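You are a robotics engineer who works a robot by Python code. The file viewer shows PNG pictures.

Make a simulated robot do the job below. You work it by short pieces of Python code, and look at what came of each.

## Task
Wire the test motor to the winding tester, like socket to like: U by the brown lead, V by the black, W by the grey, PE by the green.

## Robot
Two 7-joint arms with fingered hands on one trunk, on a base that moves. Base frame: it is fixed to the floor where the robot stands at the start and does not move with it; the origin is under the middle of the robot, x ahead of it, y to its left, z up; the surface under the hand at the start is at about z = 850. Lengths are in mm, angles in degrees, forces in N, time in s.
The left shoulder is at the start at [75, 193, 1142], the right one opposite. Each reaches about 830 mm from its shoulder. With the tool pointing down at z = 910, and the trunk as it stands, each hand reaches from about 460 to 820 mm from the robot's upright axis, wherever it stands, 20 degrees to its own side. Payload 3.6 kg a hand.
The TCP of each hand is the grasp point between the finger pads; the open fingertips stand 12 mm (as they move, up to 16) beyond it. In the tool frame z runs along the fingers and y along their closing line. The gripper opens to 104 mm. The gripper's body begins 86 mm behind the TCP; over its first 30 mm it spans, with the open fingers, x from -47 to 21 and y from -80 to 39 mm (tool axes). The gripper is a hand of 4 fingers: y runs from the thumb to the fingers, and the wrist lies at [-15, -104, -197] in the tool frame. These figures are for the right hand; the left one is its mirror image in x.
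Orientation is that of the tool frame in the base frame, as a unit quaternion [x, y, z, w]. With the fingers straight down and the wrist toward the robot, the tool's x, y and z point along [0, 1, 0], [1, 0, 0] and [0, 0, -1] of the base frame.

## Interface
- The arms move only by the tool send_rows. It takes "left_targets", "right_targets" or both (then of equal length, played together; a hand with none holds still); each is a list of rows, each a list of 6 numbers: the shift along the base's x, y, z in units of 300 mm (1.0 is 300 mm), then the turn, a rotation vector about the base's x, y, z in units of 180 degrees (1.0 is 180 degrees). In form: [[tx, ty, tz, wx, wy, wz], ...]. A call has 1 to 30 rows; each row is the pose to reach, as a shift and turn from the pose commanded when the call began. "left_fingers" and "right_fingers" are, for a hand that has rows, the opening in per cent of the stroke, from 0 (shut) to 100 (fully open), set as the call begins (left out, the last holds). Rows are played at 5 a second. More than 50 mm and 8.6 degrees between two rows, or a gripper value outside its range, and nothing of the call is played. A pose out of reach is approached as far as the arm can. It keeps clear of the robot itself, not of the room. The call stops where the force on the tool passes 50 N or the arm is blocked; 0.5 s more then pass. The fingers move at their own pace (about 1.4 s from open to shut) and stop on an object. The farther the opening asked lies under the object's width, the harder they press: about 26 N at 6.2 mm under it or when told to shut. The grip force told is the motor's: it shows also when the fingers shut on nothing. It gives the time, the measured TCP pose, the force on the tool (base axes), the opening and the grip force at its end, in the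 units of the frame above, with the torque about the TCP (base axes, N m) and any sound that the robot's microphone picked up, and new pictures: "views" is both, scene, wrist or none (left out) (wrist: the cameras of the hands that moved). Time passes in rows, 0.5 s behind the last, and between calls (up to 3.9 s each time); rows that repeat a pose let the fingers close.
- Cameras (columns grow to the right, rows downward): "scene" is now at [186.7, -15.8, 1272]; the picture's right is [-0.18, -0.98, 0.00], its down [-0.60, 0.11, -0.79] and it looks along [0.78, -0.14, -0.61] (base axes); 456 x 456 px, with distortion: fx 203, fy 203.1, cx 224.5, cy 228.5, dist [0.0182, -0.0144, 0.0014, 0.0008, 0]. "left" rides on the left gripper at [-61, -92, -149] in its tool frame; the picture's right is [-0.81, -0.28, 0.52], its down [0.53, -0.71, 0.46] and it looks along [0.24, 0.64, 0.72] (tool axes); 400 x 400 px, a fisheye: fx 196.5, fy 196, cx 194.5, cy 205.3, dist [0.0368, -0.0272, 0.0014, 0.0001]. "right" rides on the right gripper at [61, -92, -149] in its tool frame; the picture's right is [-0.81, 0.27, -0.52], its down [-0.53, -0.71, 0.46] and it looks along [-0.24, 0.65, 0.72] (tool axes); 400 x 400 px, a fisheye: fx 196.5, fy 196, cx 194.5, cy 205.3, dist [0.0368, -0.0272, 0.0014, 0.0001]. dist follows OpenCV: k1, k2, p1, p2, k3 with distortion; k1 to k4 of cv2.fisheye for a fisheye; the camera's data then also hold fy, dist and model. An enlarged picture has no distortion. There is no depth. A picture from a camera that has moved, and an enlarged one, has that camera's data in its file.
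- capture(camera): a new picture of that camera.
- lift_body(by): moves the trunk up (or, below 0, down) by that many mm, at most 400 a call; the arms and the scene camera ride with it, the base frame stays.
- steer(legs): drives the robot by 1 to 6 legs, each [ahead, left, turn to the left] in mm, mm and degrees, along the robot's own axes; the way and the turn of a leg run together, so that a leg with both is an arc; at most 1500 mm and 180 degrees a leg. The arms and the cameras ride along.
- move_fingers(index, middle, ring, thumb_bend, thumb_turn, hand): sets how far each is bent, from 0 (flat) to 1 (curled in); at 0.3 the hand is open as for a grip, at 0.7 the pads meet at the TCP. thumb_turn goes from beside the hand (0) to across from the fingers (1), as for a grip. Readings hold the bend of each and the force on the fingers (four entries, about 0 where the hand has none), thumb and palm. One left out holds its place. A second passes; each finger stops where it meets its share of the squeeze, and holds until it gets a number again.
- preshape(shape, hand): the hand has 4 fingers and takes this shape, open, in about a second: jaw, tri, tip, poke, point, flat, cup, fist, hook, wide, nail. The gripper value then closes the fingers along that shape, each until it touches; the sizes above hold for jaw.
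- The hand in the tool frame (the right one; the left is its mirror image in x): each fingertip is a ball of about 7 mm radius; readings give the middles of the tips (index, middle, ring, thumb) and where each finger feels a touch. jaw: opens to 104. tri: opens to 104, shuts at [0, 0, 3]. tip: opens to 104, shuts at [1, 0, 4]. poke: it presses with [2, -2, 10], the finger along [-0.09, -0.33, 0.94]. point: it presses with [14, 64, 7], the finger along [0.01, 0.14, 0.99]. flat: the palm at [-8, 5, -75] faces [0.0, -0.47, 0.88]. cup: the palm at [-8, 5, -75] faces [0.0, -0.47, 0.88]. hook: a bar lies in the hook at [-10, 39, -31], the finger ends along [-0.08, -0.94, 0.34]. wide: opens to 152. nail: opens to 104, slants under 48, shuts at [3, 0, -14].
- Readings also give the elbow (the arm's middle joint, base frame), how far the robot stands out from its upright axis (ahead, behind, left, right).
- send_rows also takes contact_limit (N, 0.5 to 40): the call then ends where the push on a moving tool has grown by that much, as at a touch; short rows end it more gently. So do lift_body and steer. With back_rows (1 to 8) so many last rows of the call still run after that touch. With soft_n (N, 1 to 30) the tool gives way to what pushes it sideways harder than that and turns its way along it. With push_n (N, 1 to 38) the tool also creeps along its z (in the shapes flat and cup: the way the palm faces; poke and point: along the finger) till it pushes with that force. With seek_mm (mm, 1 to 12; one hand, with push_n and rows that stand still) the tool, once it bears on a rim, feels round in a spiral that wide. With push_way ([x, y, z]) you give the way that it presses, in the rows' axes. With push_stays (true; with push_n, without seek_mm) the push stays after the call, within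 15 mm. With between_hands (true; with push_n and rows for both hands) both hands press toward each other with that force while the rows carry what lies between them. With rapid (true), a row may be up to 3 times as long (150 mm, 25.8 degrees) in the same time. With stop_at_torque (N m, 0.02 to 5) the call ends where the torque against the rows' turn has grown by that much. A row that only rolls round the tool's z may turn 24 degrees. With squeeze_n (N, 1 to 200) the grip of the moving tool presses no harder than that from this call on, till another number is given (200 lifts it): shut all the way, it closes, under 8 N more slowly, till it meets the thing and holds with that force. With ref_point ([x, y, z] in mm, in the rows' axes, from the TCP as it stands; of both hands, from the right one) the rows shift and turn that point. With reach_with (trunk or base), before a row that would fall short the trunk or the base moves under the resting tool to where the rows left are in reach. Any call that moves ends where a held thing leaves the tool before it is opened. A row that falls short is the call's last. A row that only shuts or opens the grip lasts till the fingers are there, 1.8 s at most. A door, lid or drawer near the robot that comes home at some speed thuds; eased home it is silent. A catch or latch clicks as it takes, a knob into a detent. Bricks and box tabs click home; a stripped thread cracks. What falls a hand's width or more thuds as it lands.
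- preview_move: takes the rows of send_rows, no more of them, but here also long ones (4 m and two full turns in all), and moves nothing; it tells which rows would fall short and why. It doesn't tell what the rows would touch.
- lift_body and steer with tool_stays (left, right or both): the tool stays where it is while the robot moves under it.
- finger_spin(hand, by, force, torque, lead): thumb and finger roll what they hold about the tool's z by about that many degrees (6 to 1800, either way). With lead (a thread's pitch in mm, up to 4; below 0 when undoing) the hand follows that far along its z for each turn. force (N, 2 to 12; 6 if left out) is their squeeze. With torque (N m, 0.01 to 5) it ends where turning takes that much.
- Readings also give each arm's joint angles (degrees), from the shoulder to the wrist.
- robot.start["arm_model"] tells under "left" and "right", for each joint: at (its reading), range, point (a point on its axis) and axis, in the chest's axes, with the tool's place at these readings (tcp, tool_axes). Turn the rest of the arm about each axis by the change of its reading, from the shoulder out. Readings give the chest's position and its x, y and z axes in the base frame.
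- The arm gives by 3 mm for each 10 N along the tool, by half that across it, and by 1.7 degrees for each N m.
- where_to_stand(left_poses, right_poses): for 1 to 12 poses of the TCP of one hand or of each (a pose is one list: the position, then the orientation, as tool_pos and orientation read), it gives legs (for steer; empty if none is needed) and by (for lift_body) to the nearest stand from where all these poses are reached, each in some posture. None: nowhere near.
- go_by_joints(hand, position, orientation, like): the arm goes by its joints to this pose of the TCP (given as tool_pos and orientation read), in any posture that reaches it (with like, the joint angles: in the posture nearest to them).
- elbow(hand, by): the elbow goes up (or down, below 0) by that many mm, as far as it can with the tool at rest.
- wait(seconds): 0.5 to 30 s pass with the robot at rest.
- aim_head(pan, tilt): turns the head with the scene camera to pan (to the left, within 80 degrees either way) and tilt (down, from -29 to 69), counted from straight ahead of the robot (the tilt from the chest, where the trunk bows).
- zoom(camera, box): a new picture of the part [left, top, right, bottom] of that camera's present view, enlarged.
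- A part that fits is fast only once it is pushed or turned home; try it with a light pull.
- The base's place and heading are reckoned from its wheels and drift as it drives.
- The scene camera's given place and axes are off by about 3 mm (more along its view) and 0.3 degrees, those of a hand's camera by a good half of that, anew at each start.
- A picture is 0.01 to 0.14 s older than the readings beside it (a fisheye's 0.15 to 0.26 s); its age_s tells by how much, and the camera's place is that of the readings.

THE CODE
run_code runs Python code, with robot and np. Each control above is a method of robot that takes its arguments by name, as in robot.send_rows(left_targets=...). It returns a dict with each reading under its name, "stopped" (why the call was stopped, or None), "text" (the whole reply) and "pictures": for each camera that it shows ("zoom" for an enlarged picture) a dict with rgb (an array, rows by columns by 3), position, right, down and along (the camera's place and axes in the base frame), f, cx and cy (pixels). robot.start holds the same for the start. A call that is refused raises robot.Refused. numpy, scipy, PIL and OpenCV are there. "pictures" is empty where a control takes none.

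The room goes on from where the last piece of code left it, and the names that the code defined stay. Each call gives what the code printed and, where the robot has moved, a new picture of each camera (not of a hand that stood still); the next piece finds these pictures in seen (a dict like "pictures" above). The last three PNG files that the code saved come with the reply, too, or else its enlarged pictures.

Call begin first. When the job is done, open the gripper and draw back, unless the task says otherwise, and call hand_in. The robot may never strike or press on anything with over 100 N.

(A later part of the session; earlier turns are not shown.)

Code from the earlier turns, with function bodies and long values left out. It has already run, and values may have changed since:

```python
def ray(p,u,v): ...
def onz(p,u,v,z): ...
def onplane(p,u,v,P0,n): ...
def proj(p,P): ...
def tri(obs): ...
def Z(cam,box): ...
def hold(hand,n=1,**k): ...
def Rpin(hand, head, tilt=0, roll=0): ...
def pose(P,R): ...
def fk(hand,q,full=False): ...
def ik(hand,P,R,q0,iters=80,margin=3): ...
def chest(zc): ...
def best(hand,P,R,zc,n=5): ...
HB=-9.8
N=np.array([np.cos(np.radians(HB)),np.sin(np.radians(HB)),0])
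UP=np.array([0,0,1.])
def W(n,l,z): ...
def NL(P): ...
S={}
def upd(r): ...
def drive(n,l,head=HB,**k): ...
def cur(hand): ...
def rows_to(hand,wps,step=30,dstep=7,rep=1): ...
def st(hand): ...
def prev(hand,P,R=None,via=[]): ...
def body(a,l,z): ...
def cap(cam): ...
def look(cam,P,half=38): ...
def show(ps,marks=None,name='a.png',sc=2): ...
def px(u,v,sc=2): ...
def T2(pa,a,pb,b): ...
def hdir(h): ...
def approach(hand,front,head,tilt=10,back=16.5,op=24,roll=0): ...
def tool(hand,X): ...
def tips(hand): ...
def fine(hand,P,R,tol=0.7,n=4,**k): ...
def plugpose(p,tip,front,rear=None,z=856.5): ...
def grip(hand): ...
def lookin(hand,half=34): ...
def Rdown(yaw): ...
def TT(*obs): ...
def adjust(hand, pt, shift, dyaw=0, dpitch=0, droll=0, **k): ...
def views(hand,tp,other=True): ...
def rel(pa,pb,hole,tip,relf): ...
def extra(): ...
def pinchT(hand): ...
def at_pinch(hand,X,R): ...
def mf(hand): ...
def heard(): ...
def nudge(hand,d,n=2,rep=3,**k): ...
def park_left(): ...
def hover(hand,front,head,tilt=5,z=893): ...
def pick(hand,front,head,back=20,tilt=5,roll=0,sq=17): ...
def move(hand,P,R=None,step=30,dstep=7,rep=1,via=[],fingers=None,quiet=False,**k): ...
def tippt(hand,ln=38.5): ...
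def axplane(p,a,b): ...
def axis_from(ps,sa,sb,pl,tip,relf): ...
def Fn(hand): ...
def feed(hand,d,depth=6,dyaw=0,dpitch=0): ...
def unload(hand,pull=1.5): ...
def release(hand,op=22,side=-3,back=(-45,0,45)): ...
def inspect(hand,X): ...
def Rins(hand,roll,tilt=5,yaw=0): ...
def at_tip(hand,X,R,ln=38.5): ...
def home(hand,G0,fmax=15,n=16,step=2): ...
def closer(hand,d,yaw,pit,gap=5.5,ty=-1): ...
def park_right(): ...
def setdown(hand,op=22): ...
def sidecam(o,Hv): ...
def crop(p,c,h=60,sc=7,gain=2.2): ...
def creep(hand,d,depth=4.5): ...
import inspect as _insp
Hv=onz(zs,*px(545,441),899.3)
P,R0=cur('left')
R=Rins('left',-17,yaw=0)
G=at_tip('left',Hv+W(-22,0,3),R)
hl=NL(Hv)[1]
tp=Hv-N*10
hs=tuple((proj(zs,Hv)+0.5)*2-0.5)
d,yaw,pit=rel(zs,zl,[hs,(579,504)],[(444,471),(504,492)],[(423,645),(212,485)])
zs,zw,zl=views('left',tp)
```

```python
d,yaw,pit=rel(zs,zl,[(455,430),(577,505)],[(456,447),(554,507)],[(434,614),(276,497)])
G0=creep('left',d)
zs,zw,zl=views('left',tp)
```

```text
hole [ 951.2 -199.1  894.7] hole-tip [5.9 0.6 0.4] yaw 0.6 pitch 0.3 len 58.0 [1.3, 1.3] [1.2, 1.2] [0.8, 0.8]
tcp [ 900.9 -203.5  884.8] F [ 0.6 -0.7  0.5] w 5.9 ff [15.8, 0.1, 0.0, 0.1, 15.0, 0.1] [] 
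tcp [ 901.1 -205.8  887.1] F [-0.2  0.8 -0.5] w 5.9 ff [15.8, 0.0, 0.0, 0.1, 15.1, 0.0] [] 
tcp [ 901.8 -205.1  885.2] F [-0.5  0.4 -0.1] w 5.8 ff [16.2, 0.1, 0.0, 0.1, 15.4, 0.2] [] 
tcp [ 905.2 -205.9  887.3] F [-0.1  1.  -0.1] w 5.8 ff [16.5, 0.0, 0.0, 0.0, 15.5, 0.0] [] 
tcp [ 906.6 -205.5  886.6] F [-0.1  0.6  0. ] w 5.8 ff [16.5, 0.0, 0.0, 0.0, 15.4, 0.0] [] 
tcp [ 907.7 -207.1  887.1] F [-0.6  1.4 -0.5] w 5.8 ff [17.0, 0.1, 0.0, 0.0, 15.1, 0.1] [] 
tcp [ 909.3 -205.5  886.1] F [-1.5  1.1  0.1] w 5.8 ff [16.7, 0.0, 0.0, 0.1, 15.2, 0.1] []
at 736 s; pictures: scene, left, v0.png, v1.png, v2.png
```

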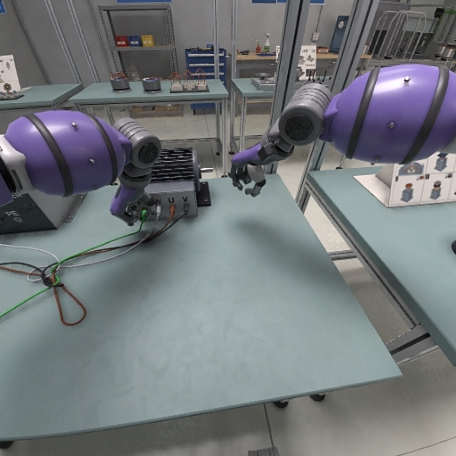

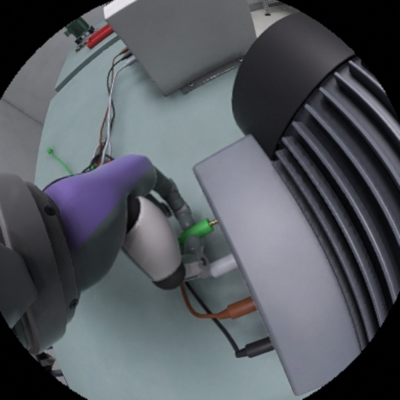

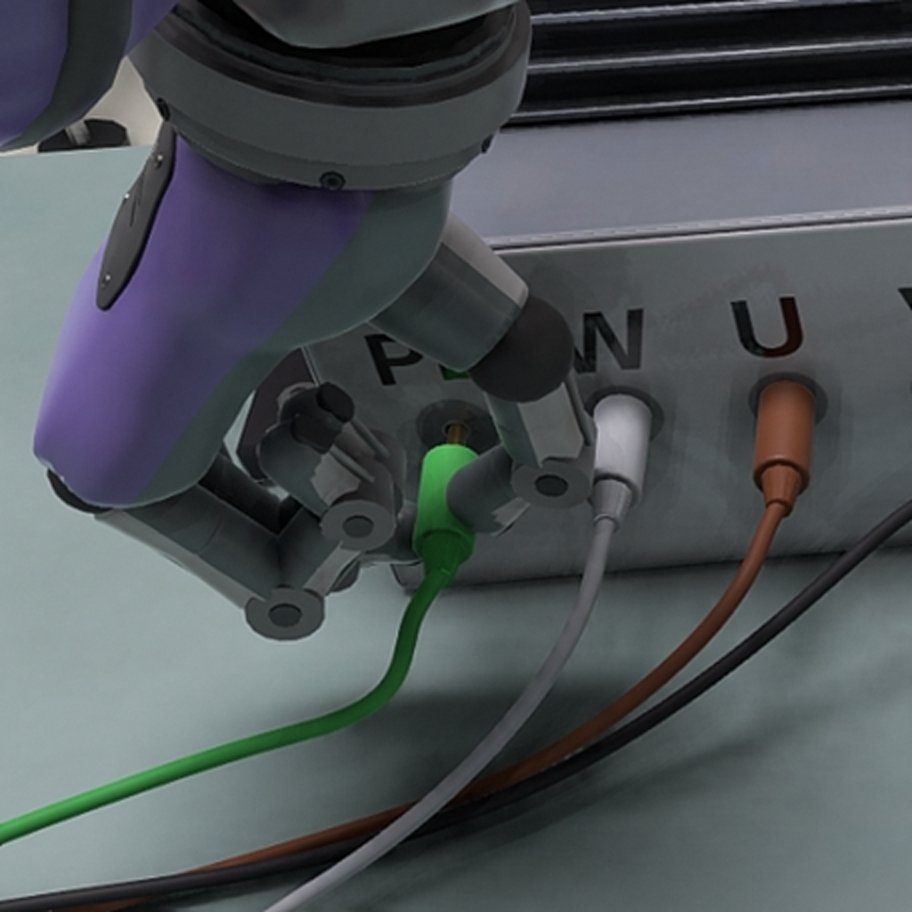

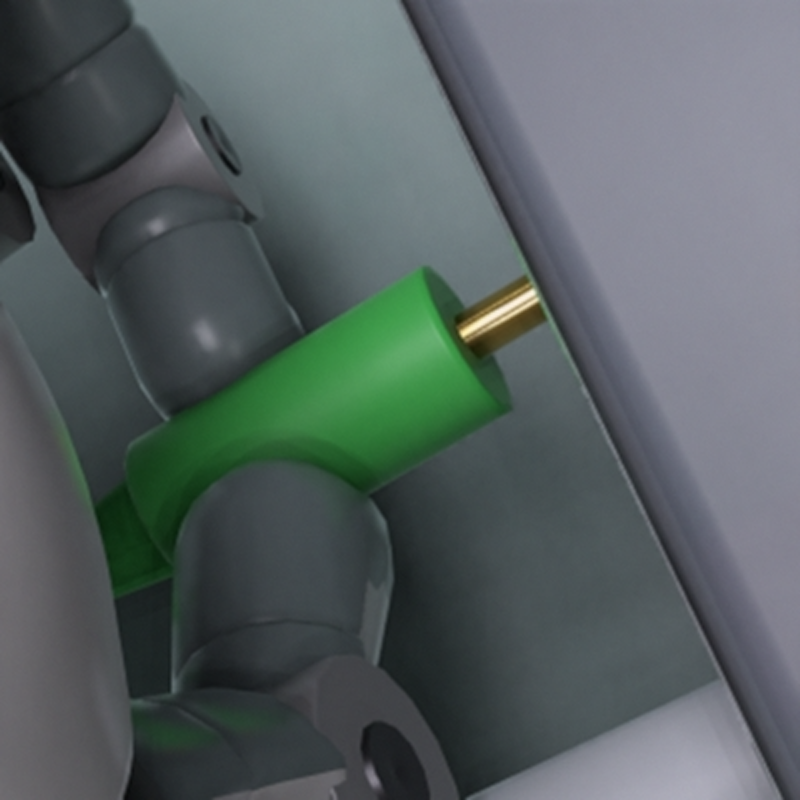

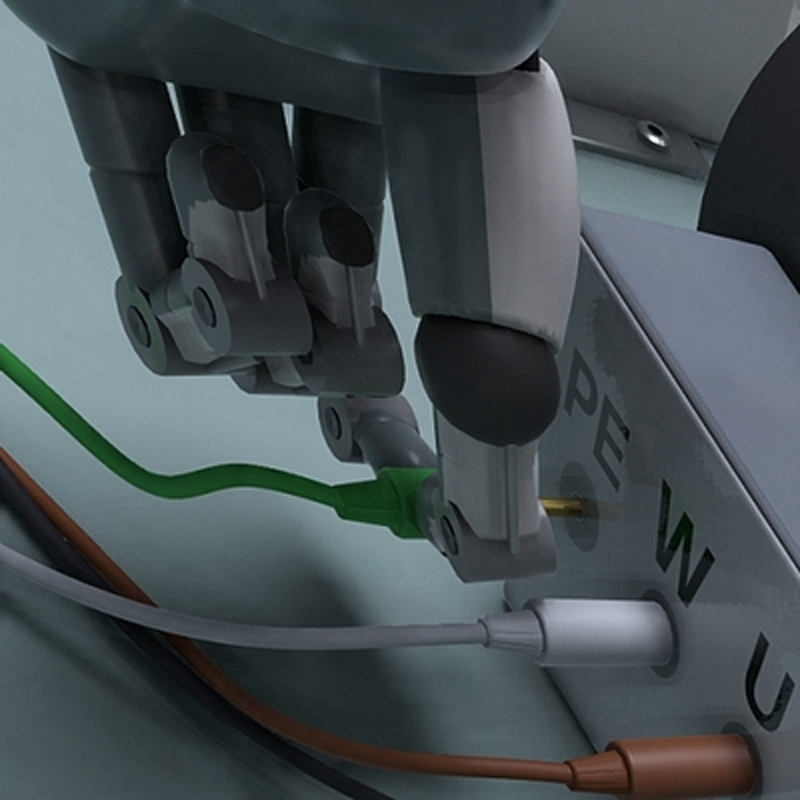

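```python
ok=home('left',G0)
if ok: unload('left')
zs,zw,zl=views('left',tp)
```

```text
tcp [ 908.9 -204.4  887.9] F [-2.6  1.3  0.2] w 5.4 ff [16.9, 0.0, 0.2, 0.0, 15.0, 0.1] [] 
tcp [ 912.9 -204.8  887.6] F [-3.3  0.8 -0.9] w 5.4 ff [17.0, 0.0, 0.1, 0.0, 15.2, 0.1] [] 
tcp [ 913.  -203.9  887.6] F [-3.   1.1 -0.5] w 5.4 ff [16.9, 0.0, 0.0, 0.1, 15.2, 0.2] [] 
tcp [ 915.  -204.8  887.2] F [-4.5  2.5  0.1] w 5.4 ff [17.3, 0.0, 0.0, 0.0, 15.2, 0.0] [] 
tcp [ 916.5 -204.5  886.9] F [-6.5  1.5  0.2] w 5.4 ff [17.2, 0.0, 0.0, 0.0, 15.1, 0.1] [] 
tcp [ 917.9 -204.9  887.5] F [-9.1  2.9  1.3] w 5.3 ff [17.3, 0.0, 0.0, 0.0, 15.0, 0.0] [] 
tcp [ 919.3 -204.   887.6] F [-10.8   2.    0.7] w 5.5 ff [16.8, 0.0, 0.0, 0.0, 15.4, 0.0] [] 
tcp [ 919.7 -204.1  887.5] F [-11.4   1.9   0.9] w 5.5 ff [16.8, 0.1, 0.1, 0.0, 15.2, 0.1] [] 
tcp [ 921.5 -204.2  887.1] F [-10.1   0.6   1.1] w 5.5 ff [15.9, 0.0, 0.0, 0.1, 16.2, 0.1] [] 
tcp [ 922.7 -203.9  886.7] F [-10.8  -0.    1.5] w 5.9 ff [15.9, 0.0, 0.1, 0.1, 16.0, 0.0] ['heard: snap'] 
tcp [ 922.9 -203.9  886.9] F [-13.3  -0.4   1.6] w 5.9 ff [15.6, 0.0, 0.1, 0.1, 15.7, 0.0] [] 
depth about 18.91412621954179 snap True
tcp [ 921.4 -205.   888.1] F [-6.4  0.2  0.5] w 5.9 ff [15.7, 0.0, 0.0, 0.0, 15.8, 0.0] [] 
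tcp [ 921.2 -204.9  888.2] F [-5.  -0.9  0.8] w 5.9 ff [15.4, 0.0, 0.0, 0.0, 15.7, 0.1] [] 
tcp [ 921.1 -203.7  887.9] F [-3.  -2.2 -0.6] w 5.9 ff [15.3, 0.0, 0.0, 0.1, 15.8, 0.0] [] 
tcp [ 920.7 -203.5  888.1] F [ 0.4 -2.3  0.8] w 5.7 ff [15.1, 0.1, 0.0, 0.0, 16.7, 0.0] [] 
tcp [ 921.  -203.3  888.3] F [ 2.5 -3.   0.3] w 5.7 ff [16.6, 0.0, 0.0, 0.1, 18.3, 0.1] []
at 749 s; pictures: scene, left, v0.png, v1.png, v2.png
```

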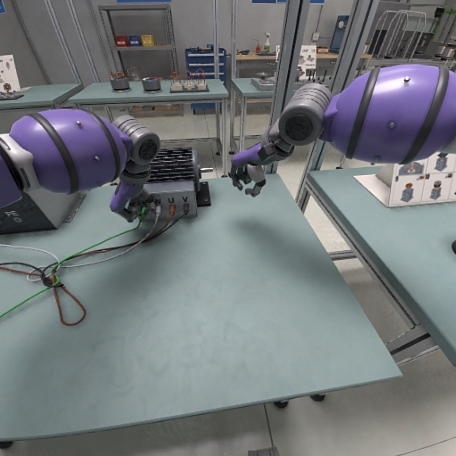

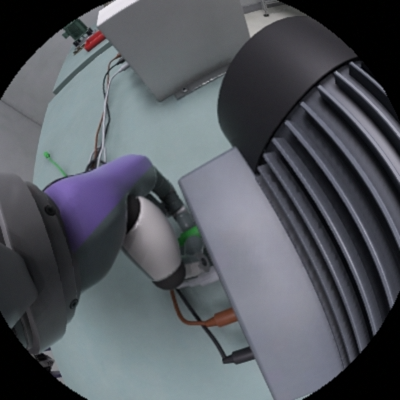

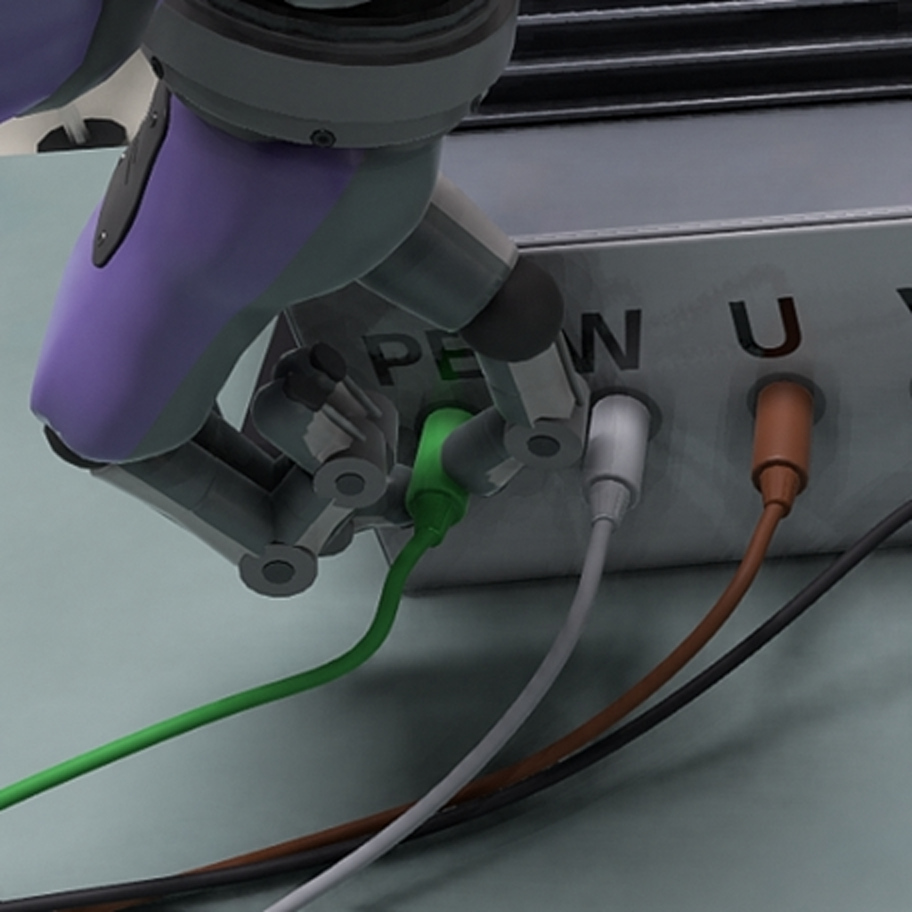

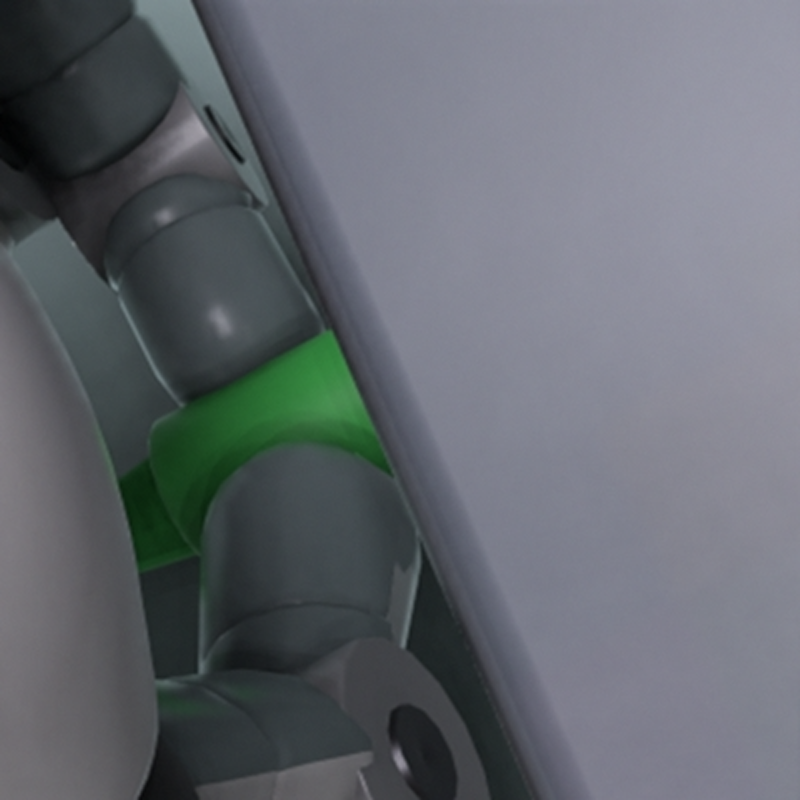

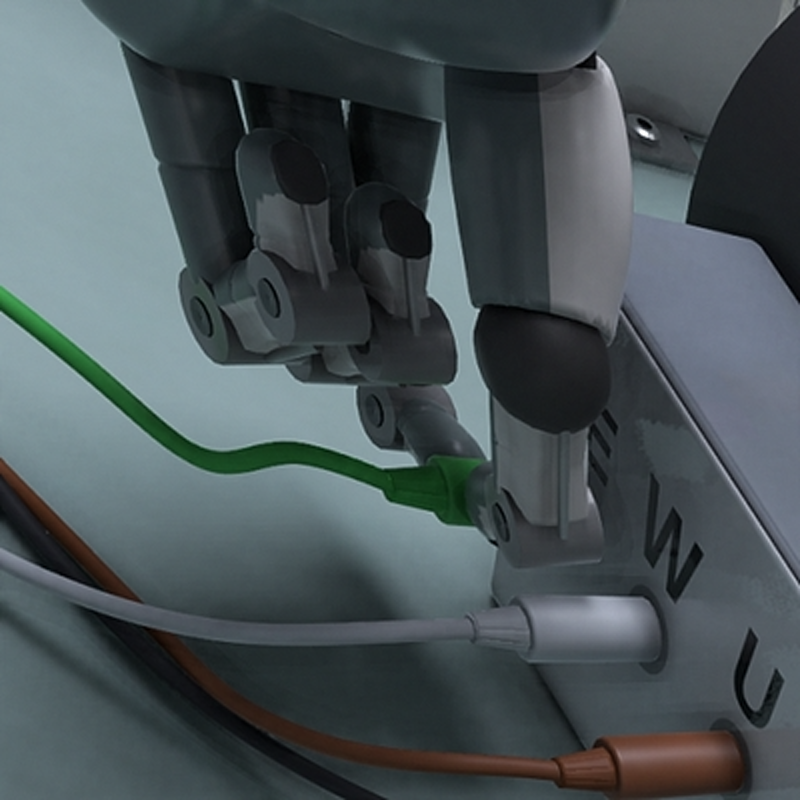

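```python
release('left',op=19,side=3,back=(-50,0,45))
ps=inspect('left',Hv+W(-15,-40,0))
```

```text
w 19.0 g 0.0 [-2.1, 16.9, -12.4] [-2.5, -18.1, -14.6] [0.0, 0.0, 0.1, 0.1, 0.0, 0.0] None
left nlz [ 869.7 -203.4  933.3] head -9.5 tilt 4.0 F [-0.3 -0.1  0.6] w 19.0 g 0.0 q [125  26 -99  81  81 -99 145] stop: None
at 755 s; pictures: scene, left, v0.png, v1.png, v2.png
```

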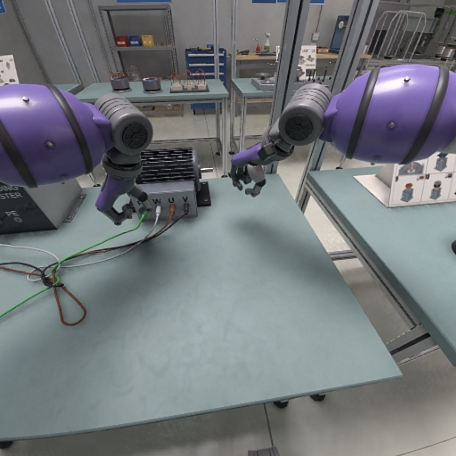

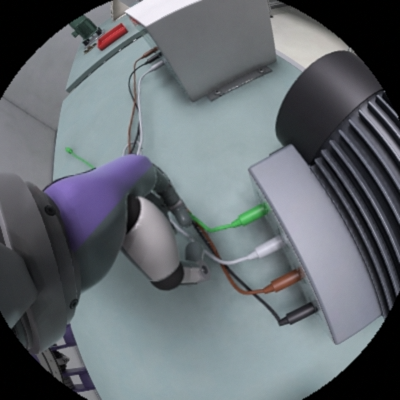

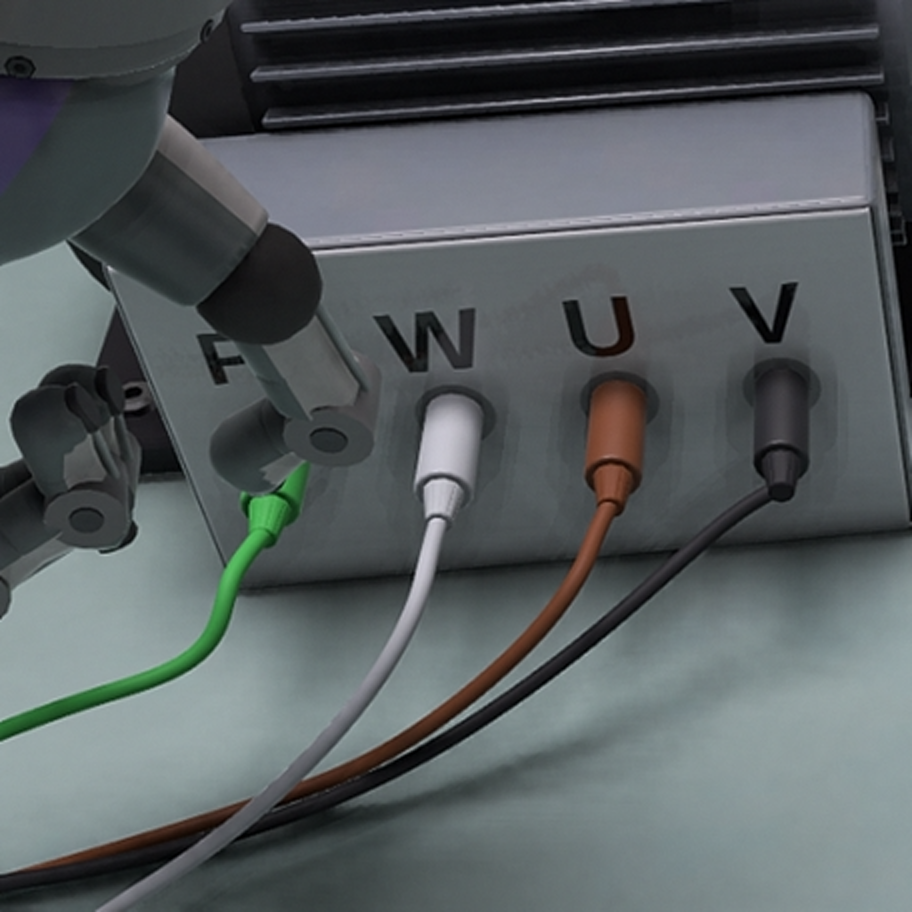

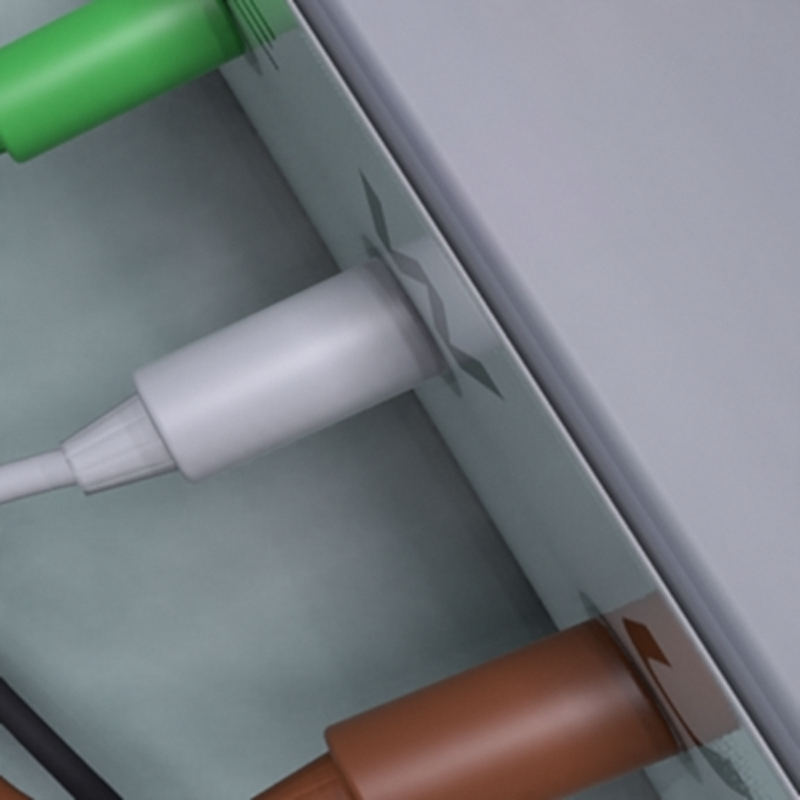

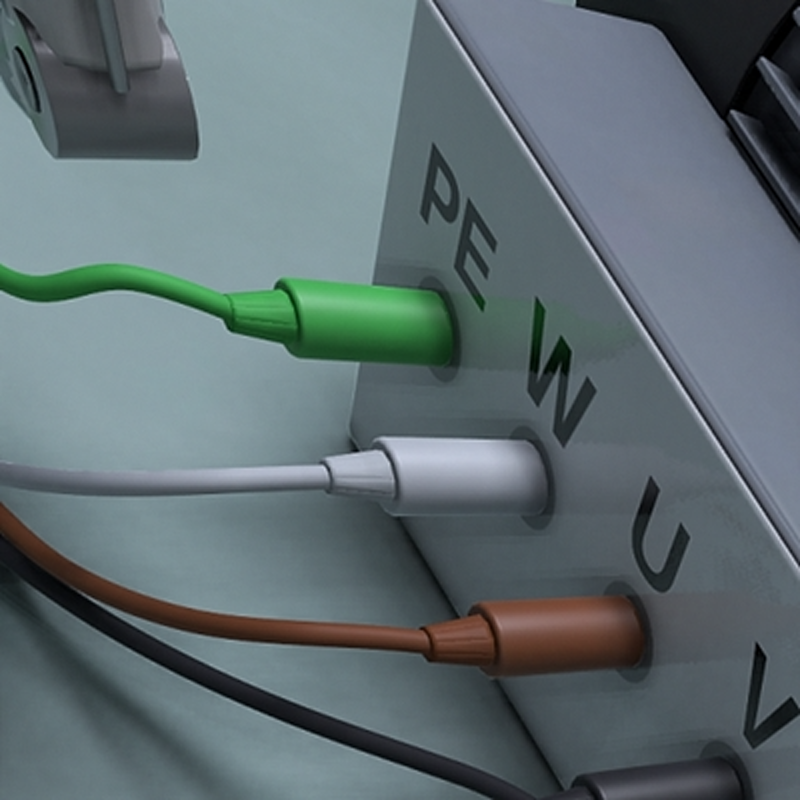

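```python
park_left(); park_right()
r=drive(270,100,contact_limit=4)
p=cap('scene'); zs=look('scene',W(780,0,860),50); show([p,zs])
```

```text
left nlz [ 773.4   46.  1087.5] head -100.0 tilt -0.1 F [-0.6 -0.7  0.1] w 19.0 g 0.1 q [151  82 -98 109  85 -77  27] stop: None
right nlz [ 769.3 -712.4 1089.5] head 79.7 tilt 0.0 F [-0.4 -0.3  0.9] w 10.6 g 0.1 q [ 148   83  -94  110  -96   78 -152] stop: None
drive -> [257.8  96.2] -9.8 None
at 772 s; pictures: scene, right, left, v0.png, v1.png
```

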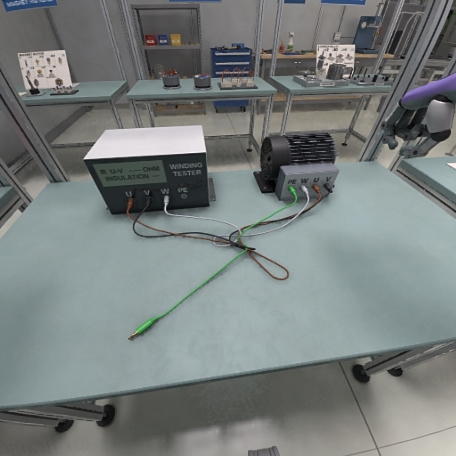

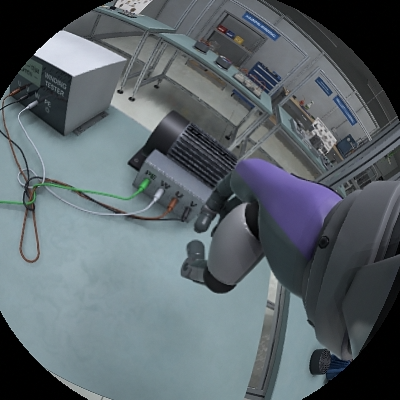

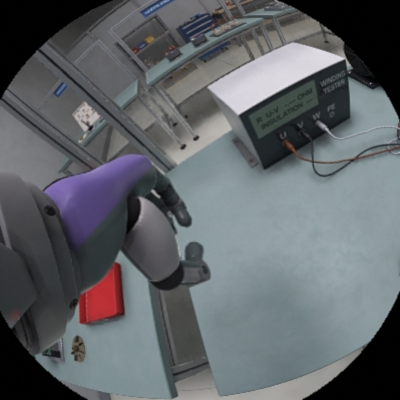

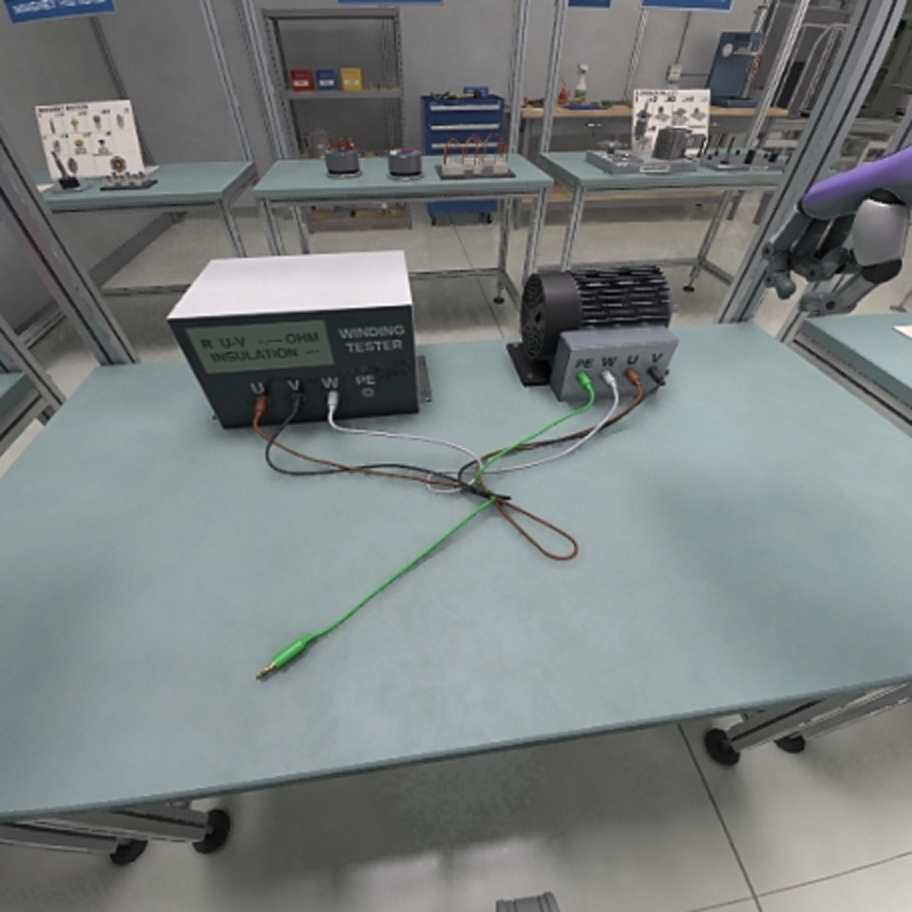

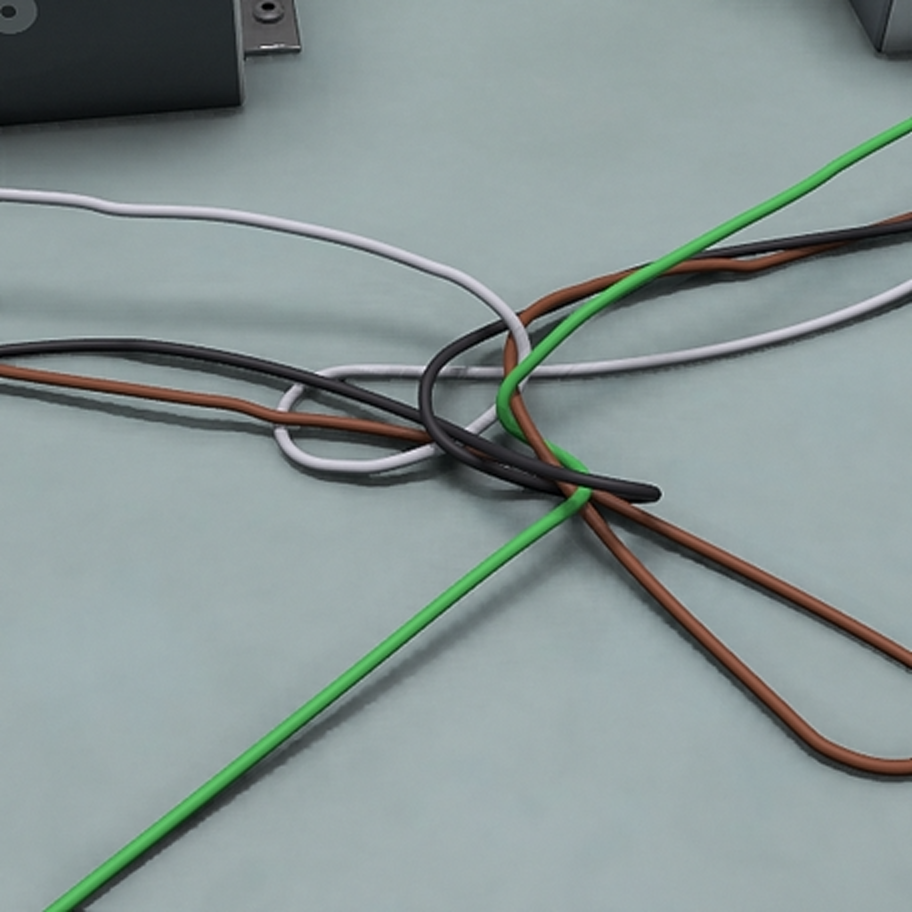

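```python
f,h=plugpose(p,(259,678),(274,666),(303,642))
print(NL(onz(p,*px(368,392),899.3)), NL(onz(p,*px(495,497),862)))
r=drive(100,285,contact_limit=4)
zs=look('scene',f,38); show([zs])
```

```text
front [603.9 222.  856.5] head 115.0 pin 14.8 barrel 30.7
[966.5 117.  899.3] [762.1 -32.6 862. ]
drive -> [108.5 291.7] -9.7 None
at 778 s; pictures: scene, right, left, v0.png
```

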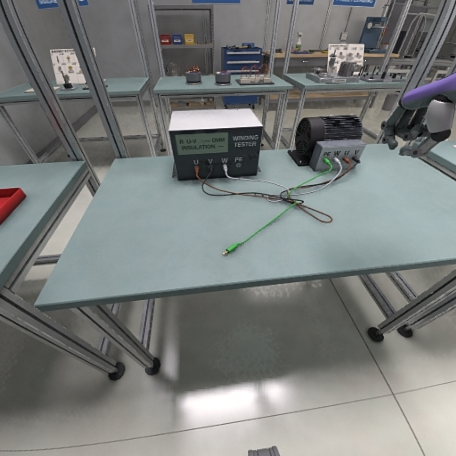

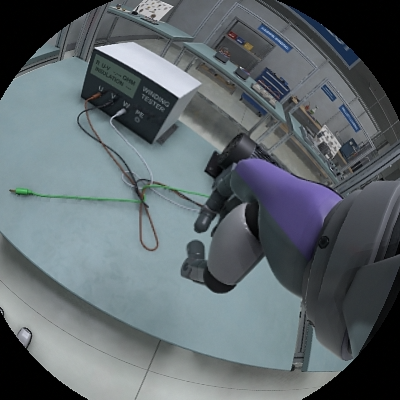

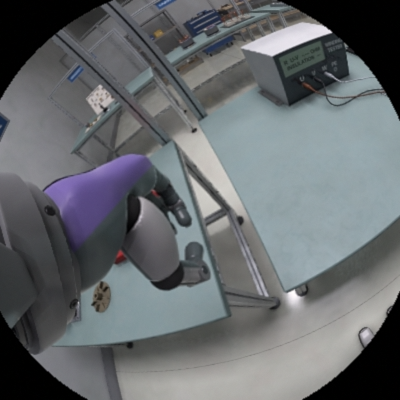

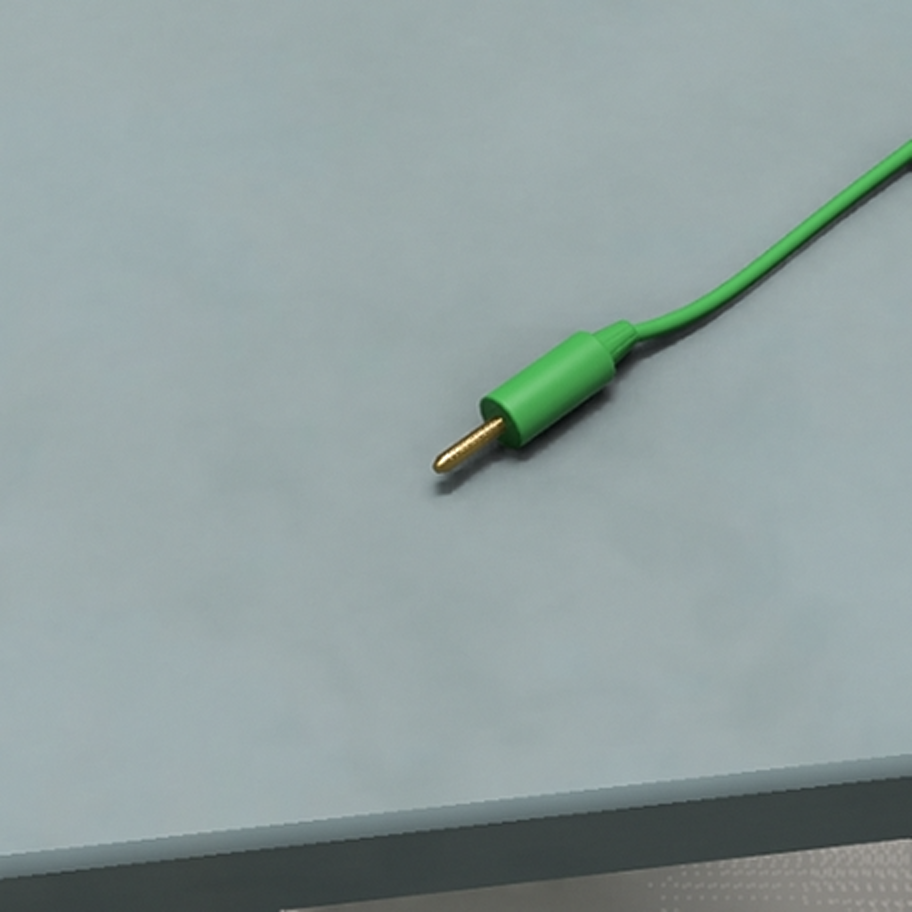

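```python
f,h=plugpose(zs,(437,468),(500,422),(597,354))
R=Rpin('right',h,5); G=f-hdir(h)*22; G[2]=846
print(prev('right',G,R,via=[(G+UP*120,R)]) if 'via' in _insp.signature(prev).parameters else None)
```

```text
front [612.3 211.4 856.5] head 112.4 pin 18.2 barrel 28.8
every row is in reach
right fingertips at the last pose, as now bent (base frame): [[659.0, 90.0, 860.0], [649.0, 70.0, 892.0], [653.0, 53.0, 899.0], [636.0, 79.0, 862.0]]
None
at 778 s; pictures: scene
```

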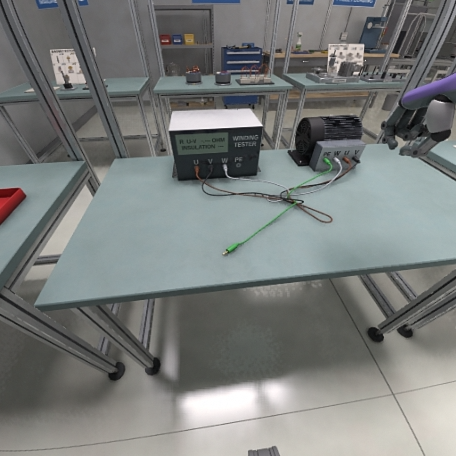

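```python
zb=hover('right',f,h,5); show([zb])
```

```text
right nlz [626.6 190.9 893.8] head 112.4 tilt 4.9 F [-0.6  0.7 -0.7] w 21.9 g 0.1 q [ 120   51 -103  114 -115   46 -138] stop: None
at 781 s; pictures: scene, right, v0.png
```

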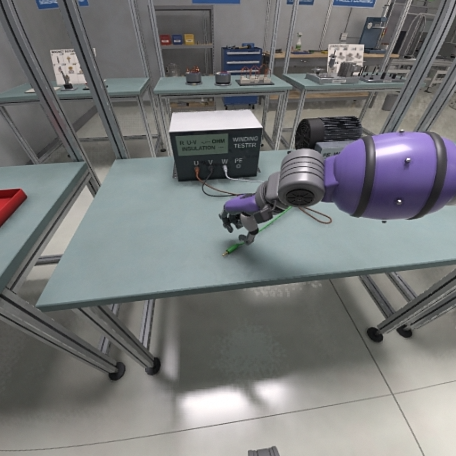

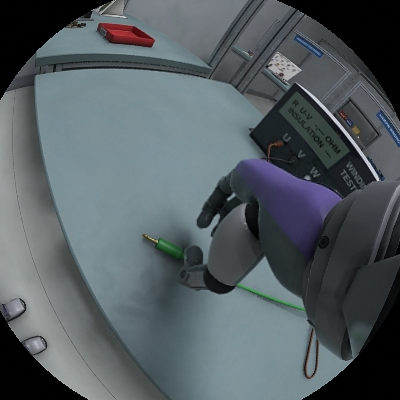

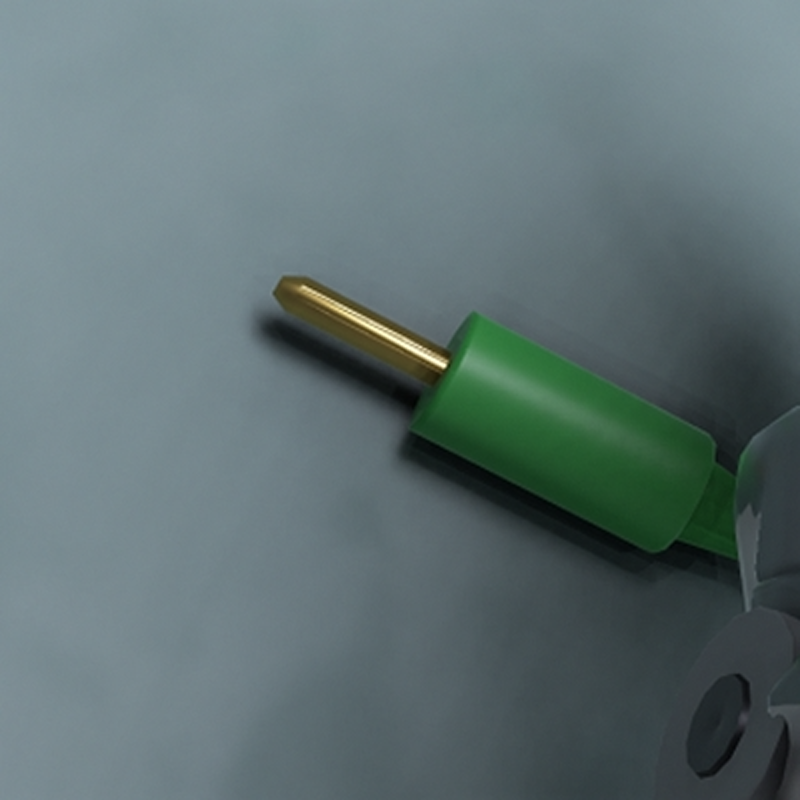

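```python
f,h=plugpose(zb,(277,285),(443,371),(686,493))
pick('right',f,h,back=19.5,tilt=5)
```

```text
front [613.6 210.6 856.5] head 112.6 pin 18.0 barrel 27.2
right nlz [625.1 193.7 846.7] head 112.7 tilt 5.1 F [ 0.2  0.1 -0.1] w 21.9 g 0.0 q [ 114   50 -104  111 -122   42 -136] stop: None
down [array([639.8, 205.6, 856.9]), array([607.5, 184.4, 857.6])] [1.2, 0.0, 0.0, 0.1, 1.1, 0.0]
w 8.8 g 4.8 [3.4, 9.7, -13.6] [2.1, -12.6, -14.9] [6.2, 0.0, 0.0, 0.1, 5.5, 0.0] None
w 8.2 g 4.8 [3.1, 10.2, -14.3] [2.1, -12.6, -14.9] [3.9, 0.0, 0.0, 0.0, 3.9, 0.0] None
w 6.3 g 16.9 [5.6, 9.7, -13.6] [1.8, -11.2, -15.6] [16.9, 0.1, 0.1, 0.0, 16.8, 0.1] None
at 792 s; pictures: scene, right, v0.png, v1.png
```

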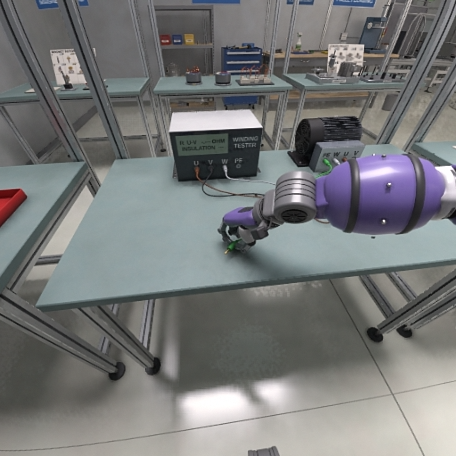

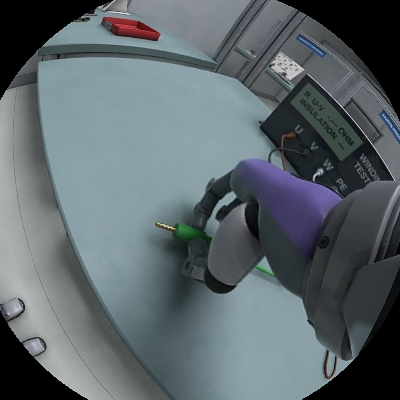

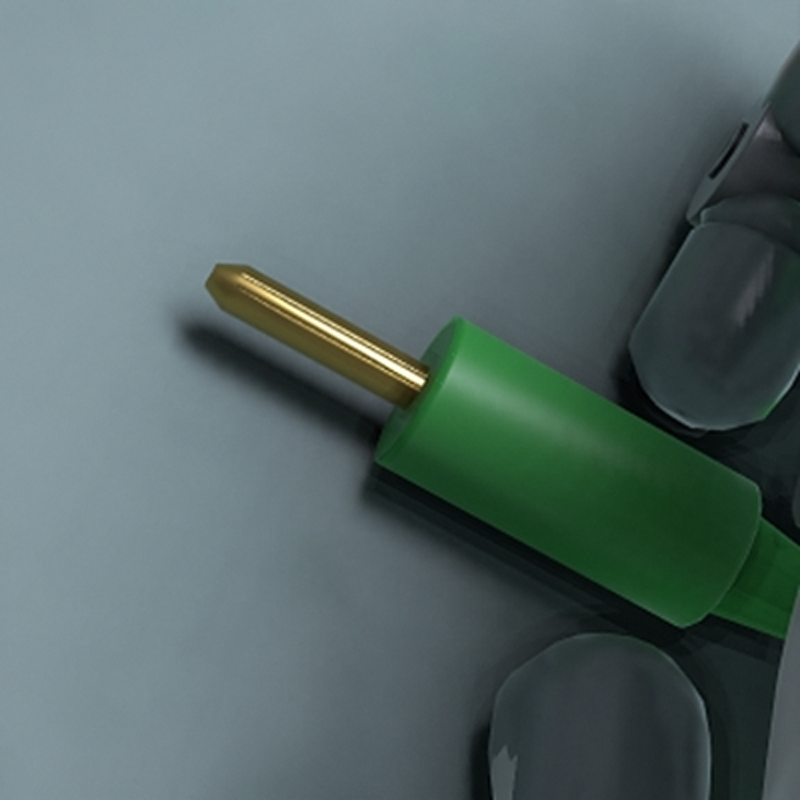

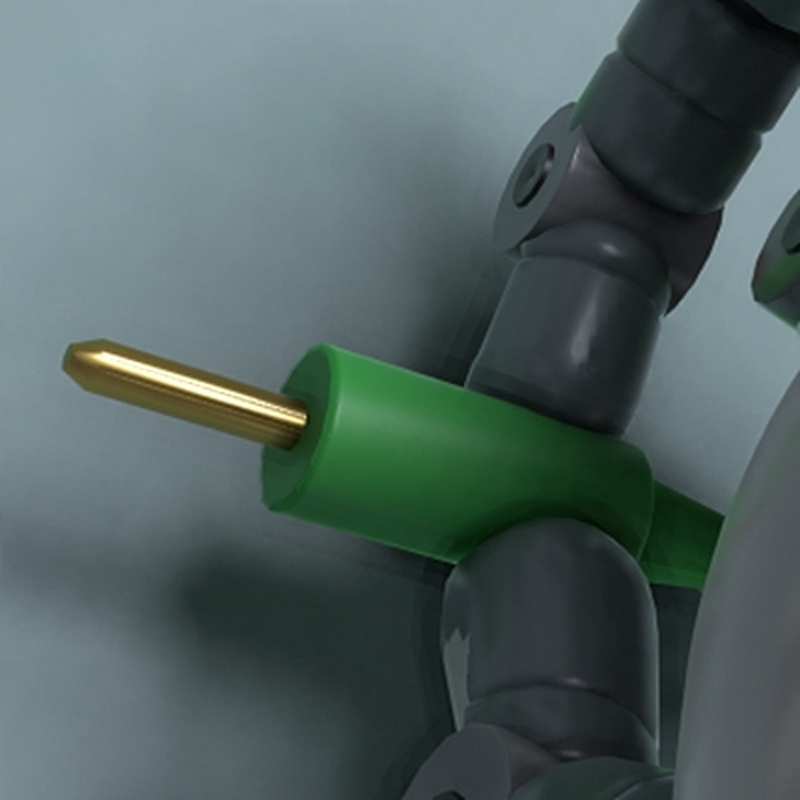

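```python
P,R0=cur('right')
R1=Rpin('right',55,5,6)
move('right',W(655,150,945),R1,via=[(P+W(10,-14,35),R0)],step=12,dstep=5,contact_limit=3); grip('right')
R=Rins('right',16,yaw=-1.5)
move('right',W(660,128,950),R,step=12,dstep=5,contact_limit=3); grip('right')
show([cap('scene'),lookin('right')])
```

```text
right nlz [654.2 148.6 943.6] head 54.4 tilt 4.6 F [0.4 0.7 0.2] w 6.3 g 16.7 q [ 124   44  -96  112 -120   84  -82] stop: None
w 6.3 g 16.7 [5.8, 9.0, -13.9] [5.3, -12.5, -15.7] [15.1, 0.1, 0.1, 0.1, 14.7, 0.1] None
right nlz [661.2 128.1 949.7] head -12.4 tilt 5.0 F [ 0.  -0.8  0.4] w 6.7 g 16.8 q [127  34 -97  94 -99 102 -28] stop: None
w 6.7 g 16.8 [5.8, 9.0, -13.9] [4.8, -12.7, -15.2] [15.3, 0.1, 0.1, 0.0, 14.6, 0.1] None
at 799 s; pictures: scene, right, v0.png, v1.png
```

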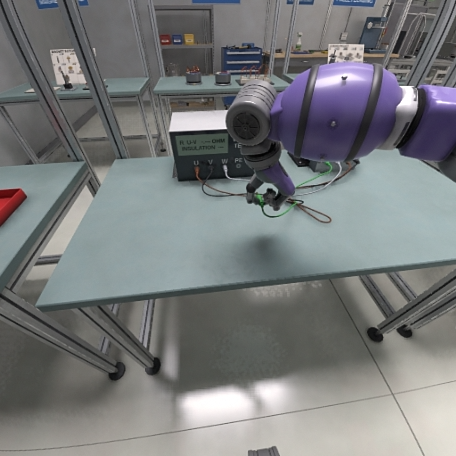

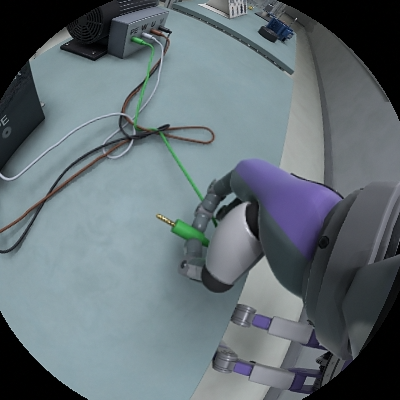

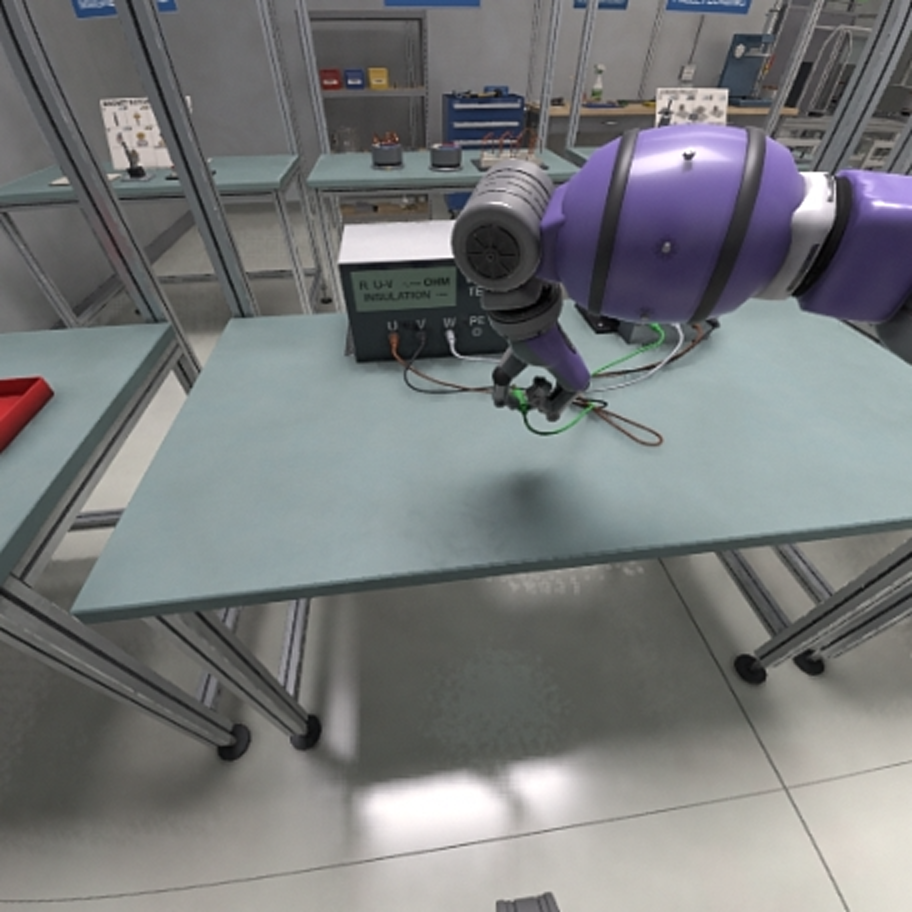

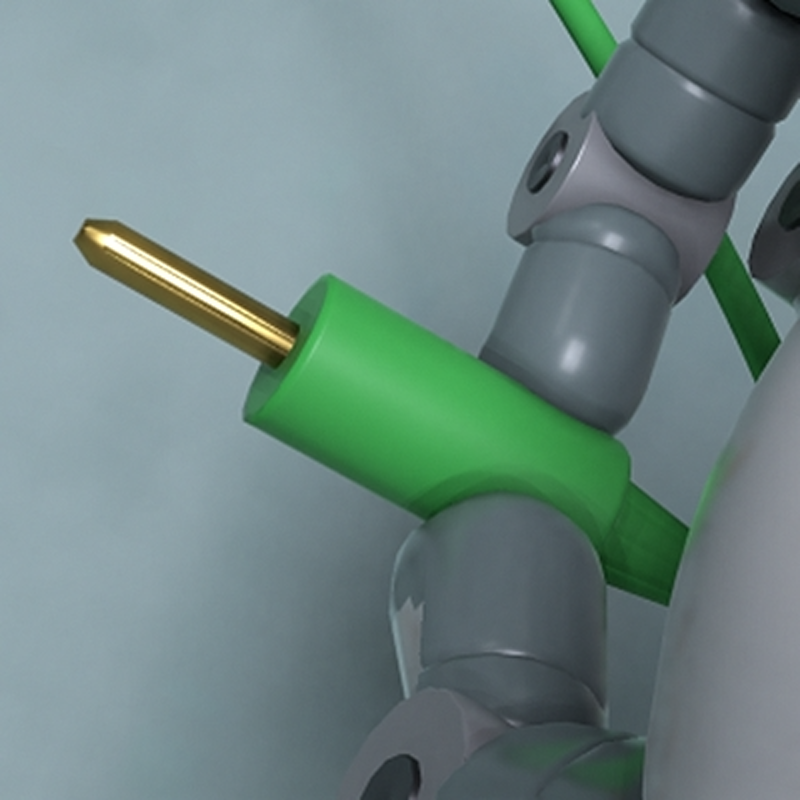

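```python
r=drive(285,285,contact_limit=4); st('right'); grip('right')
zs=look('scene',W(960,118,898),45); show([cap('scene'),zs])
```

```text
drive -> [284.2 282.6] -9.8 None
right nlz [835.  120.1 947.3] head -12.5 tilt 5.0 F [-0.4 -0.1 -0.7] w 6.4 g 17.2 q [127  35 -97  94 -99 102 -28] stop: None
w 6.4 g 17.2 [5.1, 8.8, -13.4] [4.8, -12.7, -15.2] [14.5, 0.0, 0.1, 0.0, 14.1, 0.0] None
at 803 s; pictures: scene, right, left, v0.png, v1.png
```

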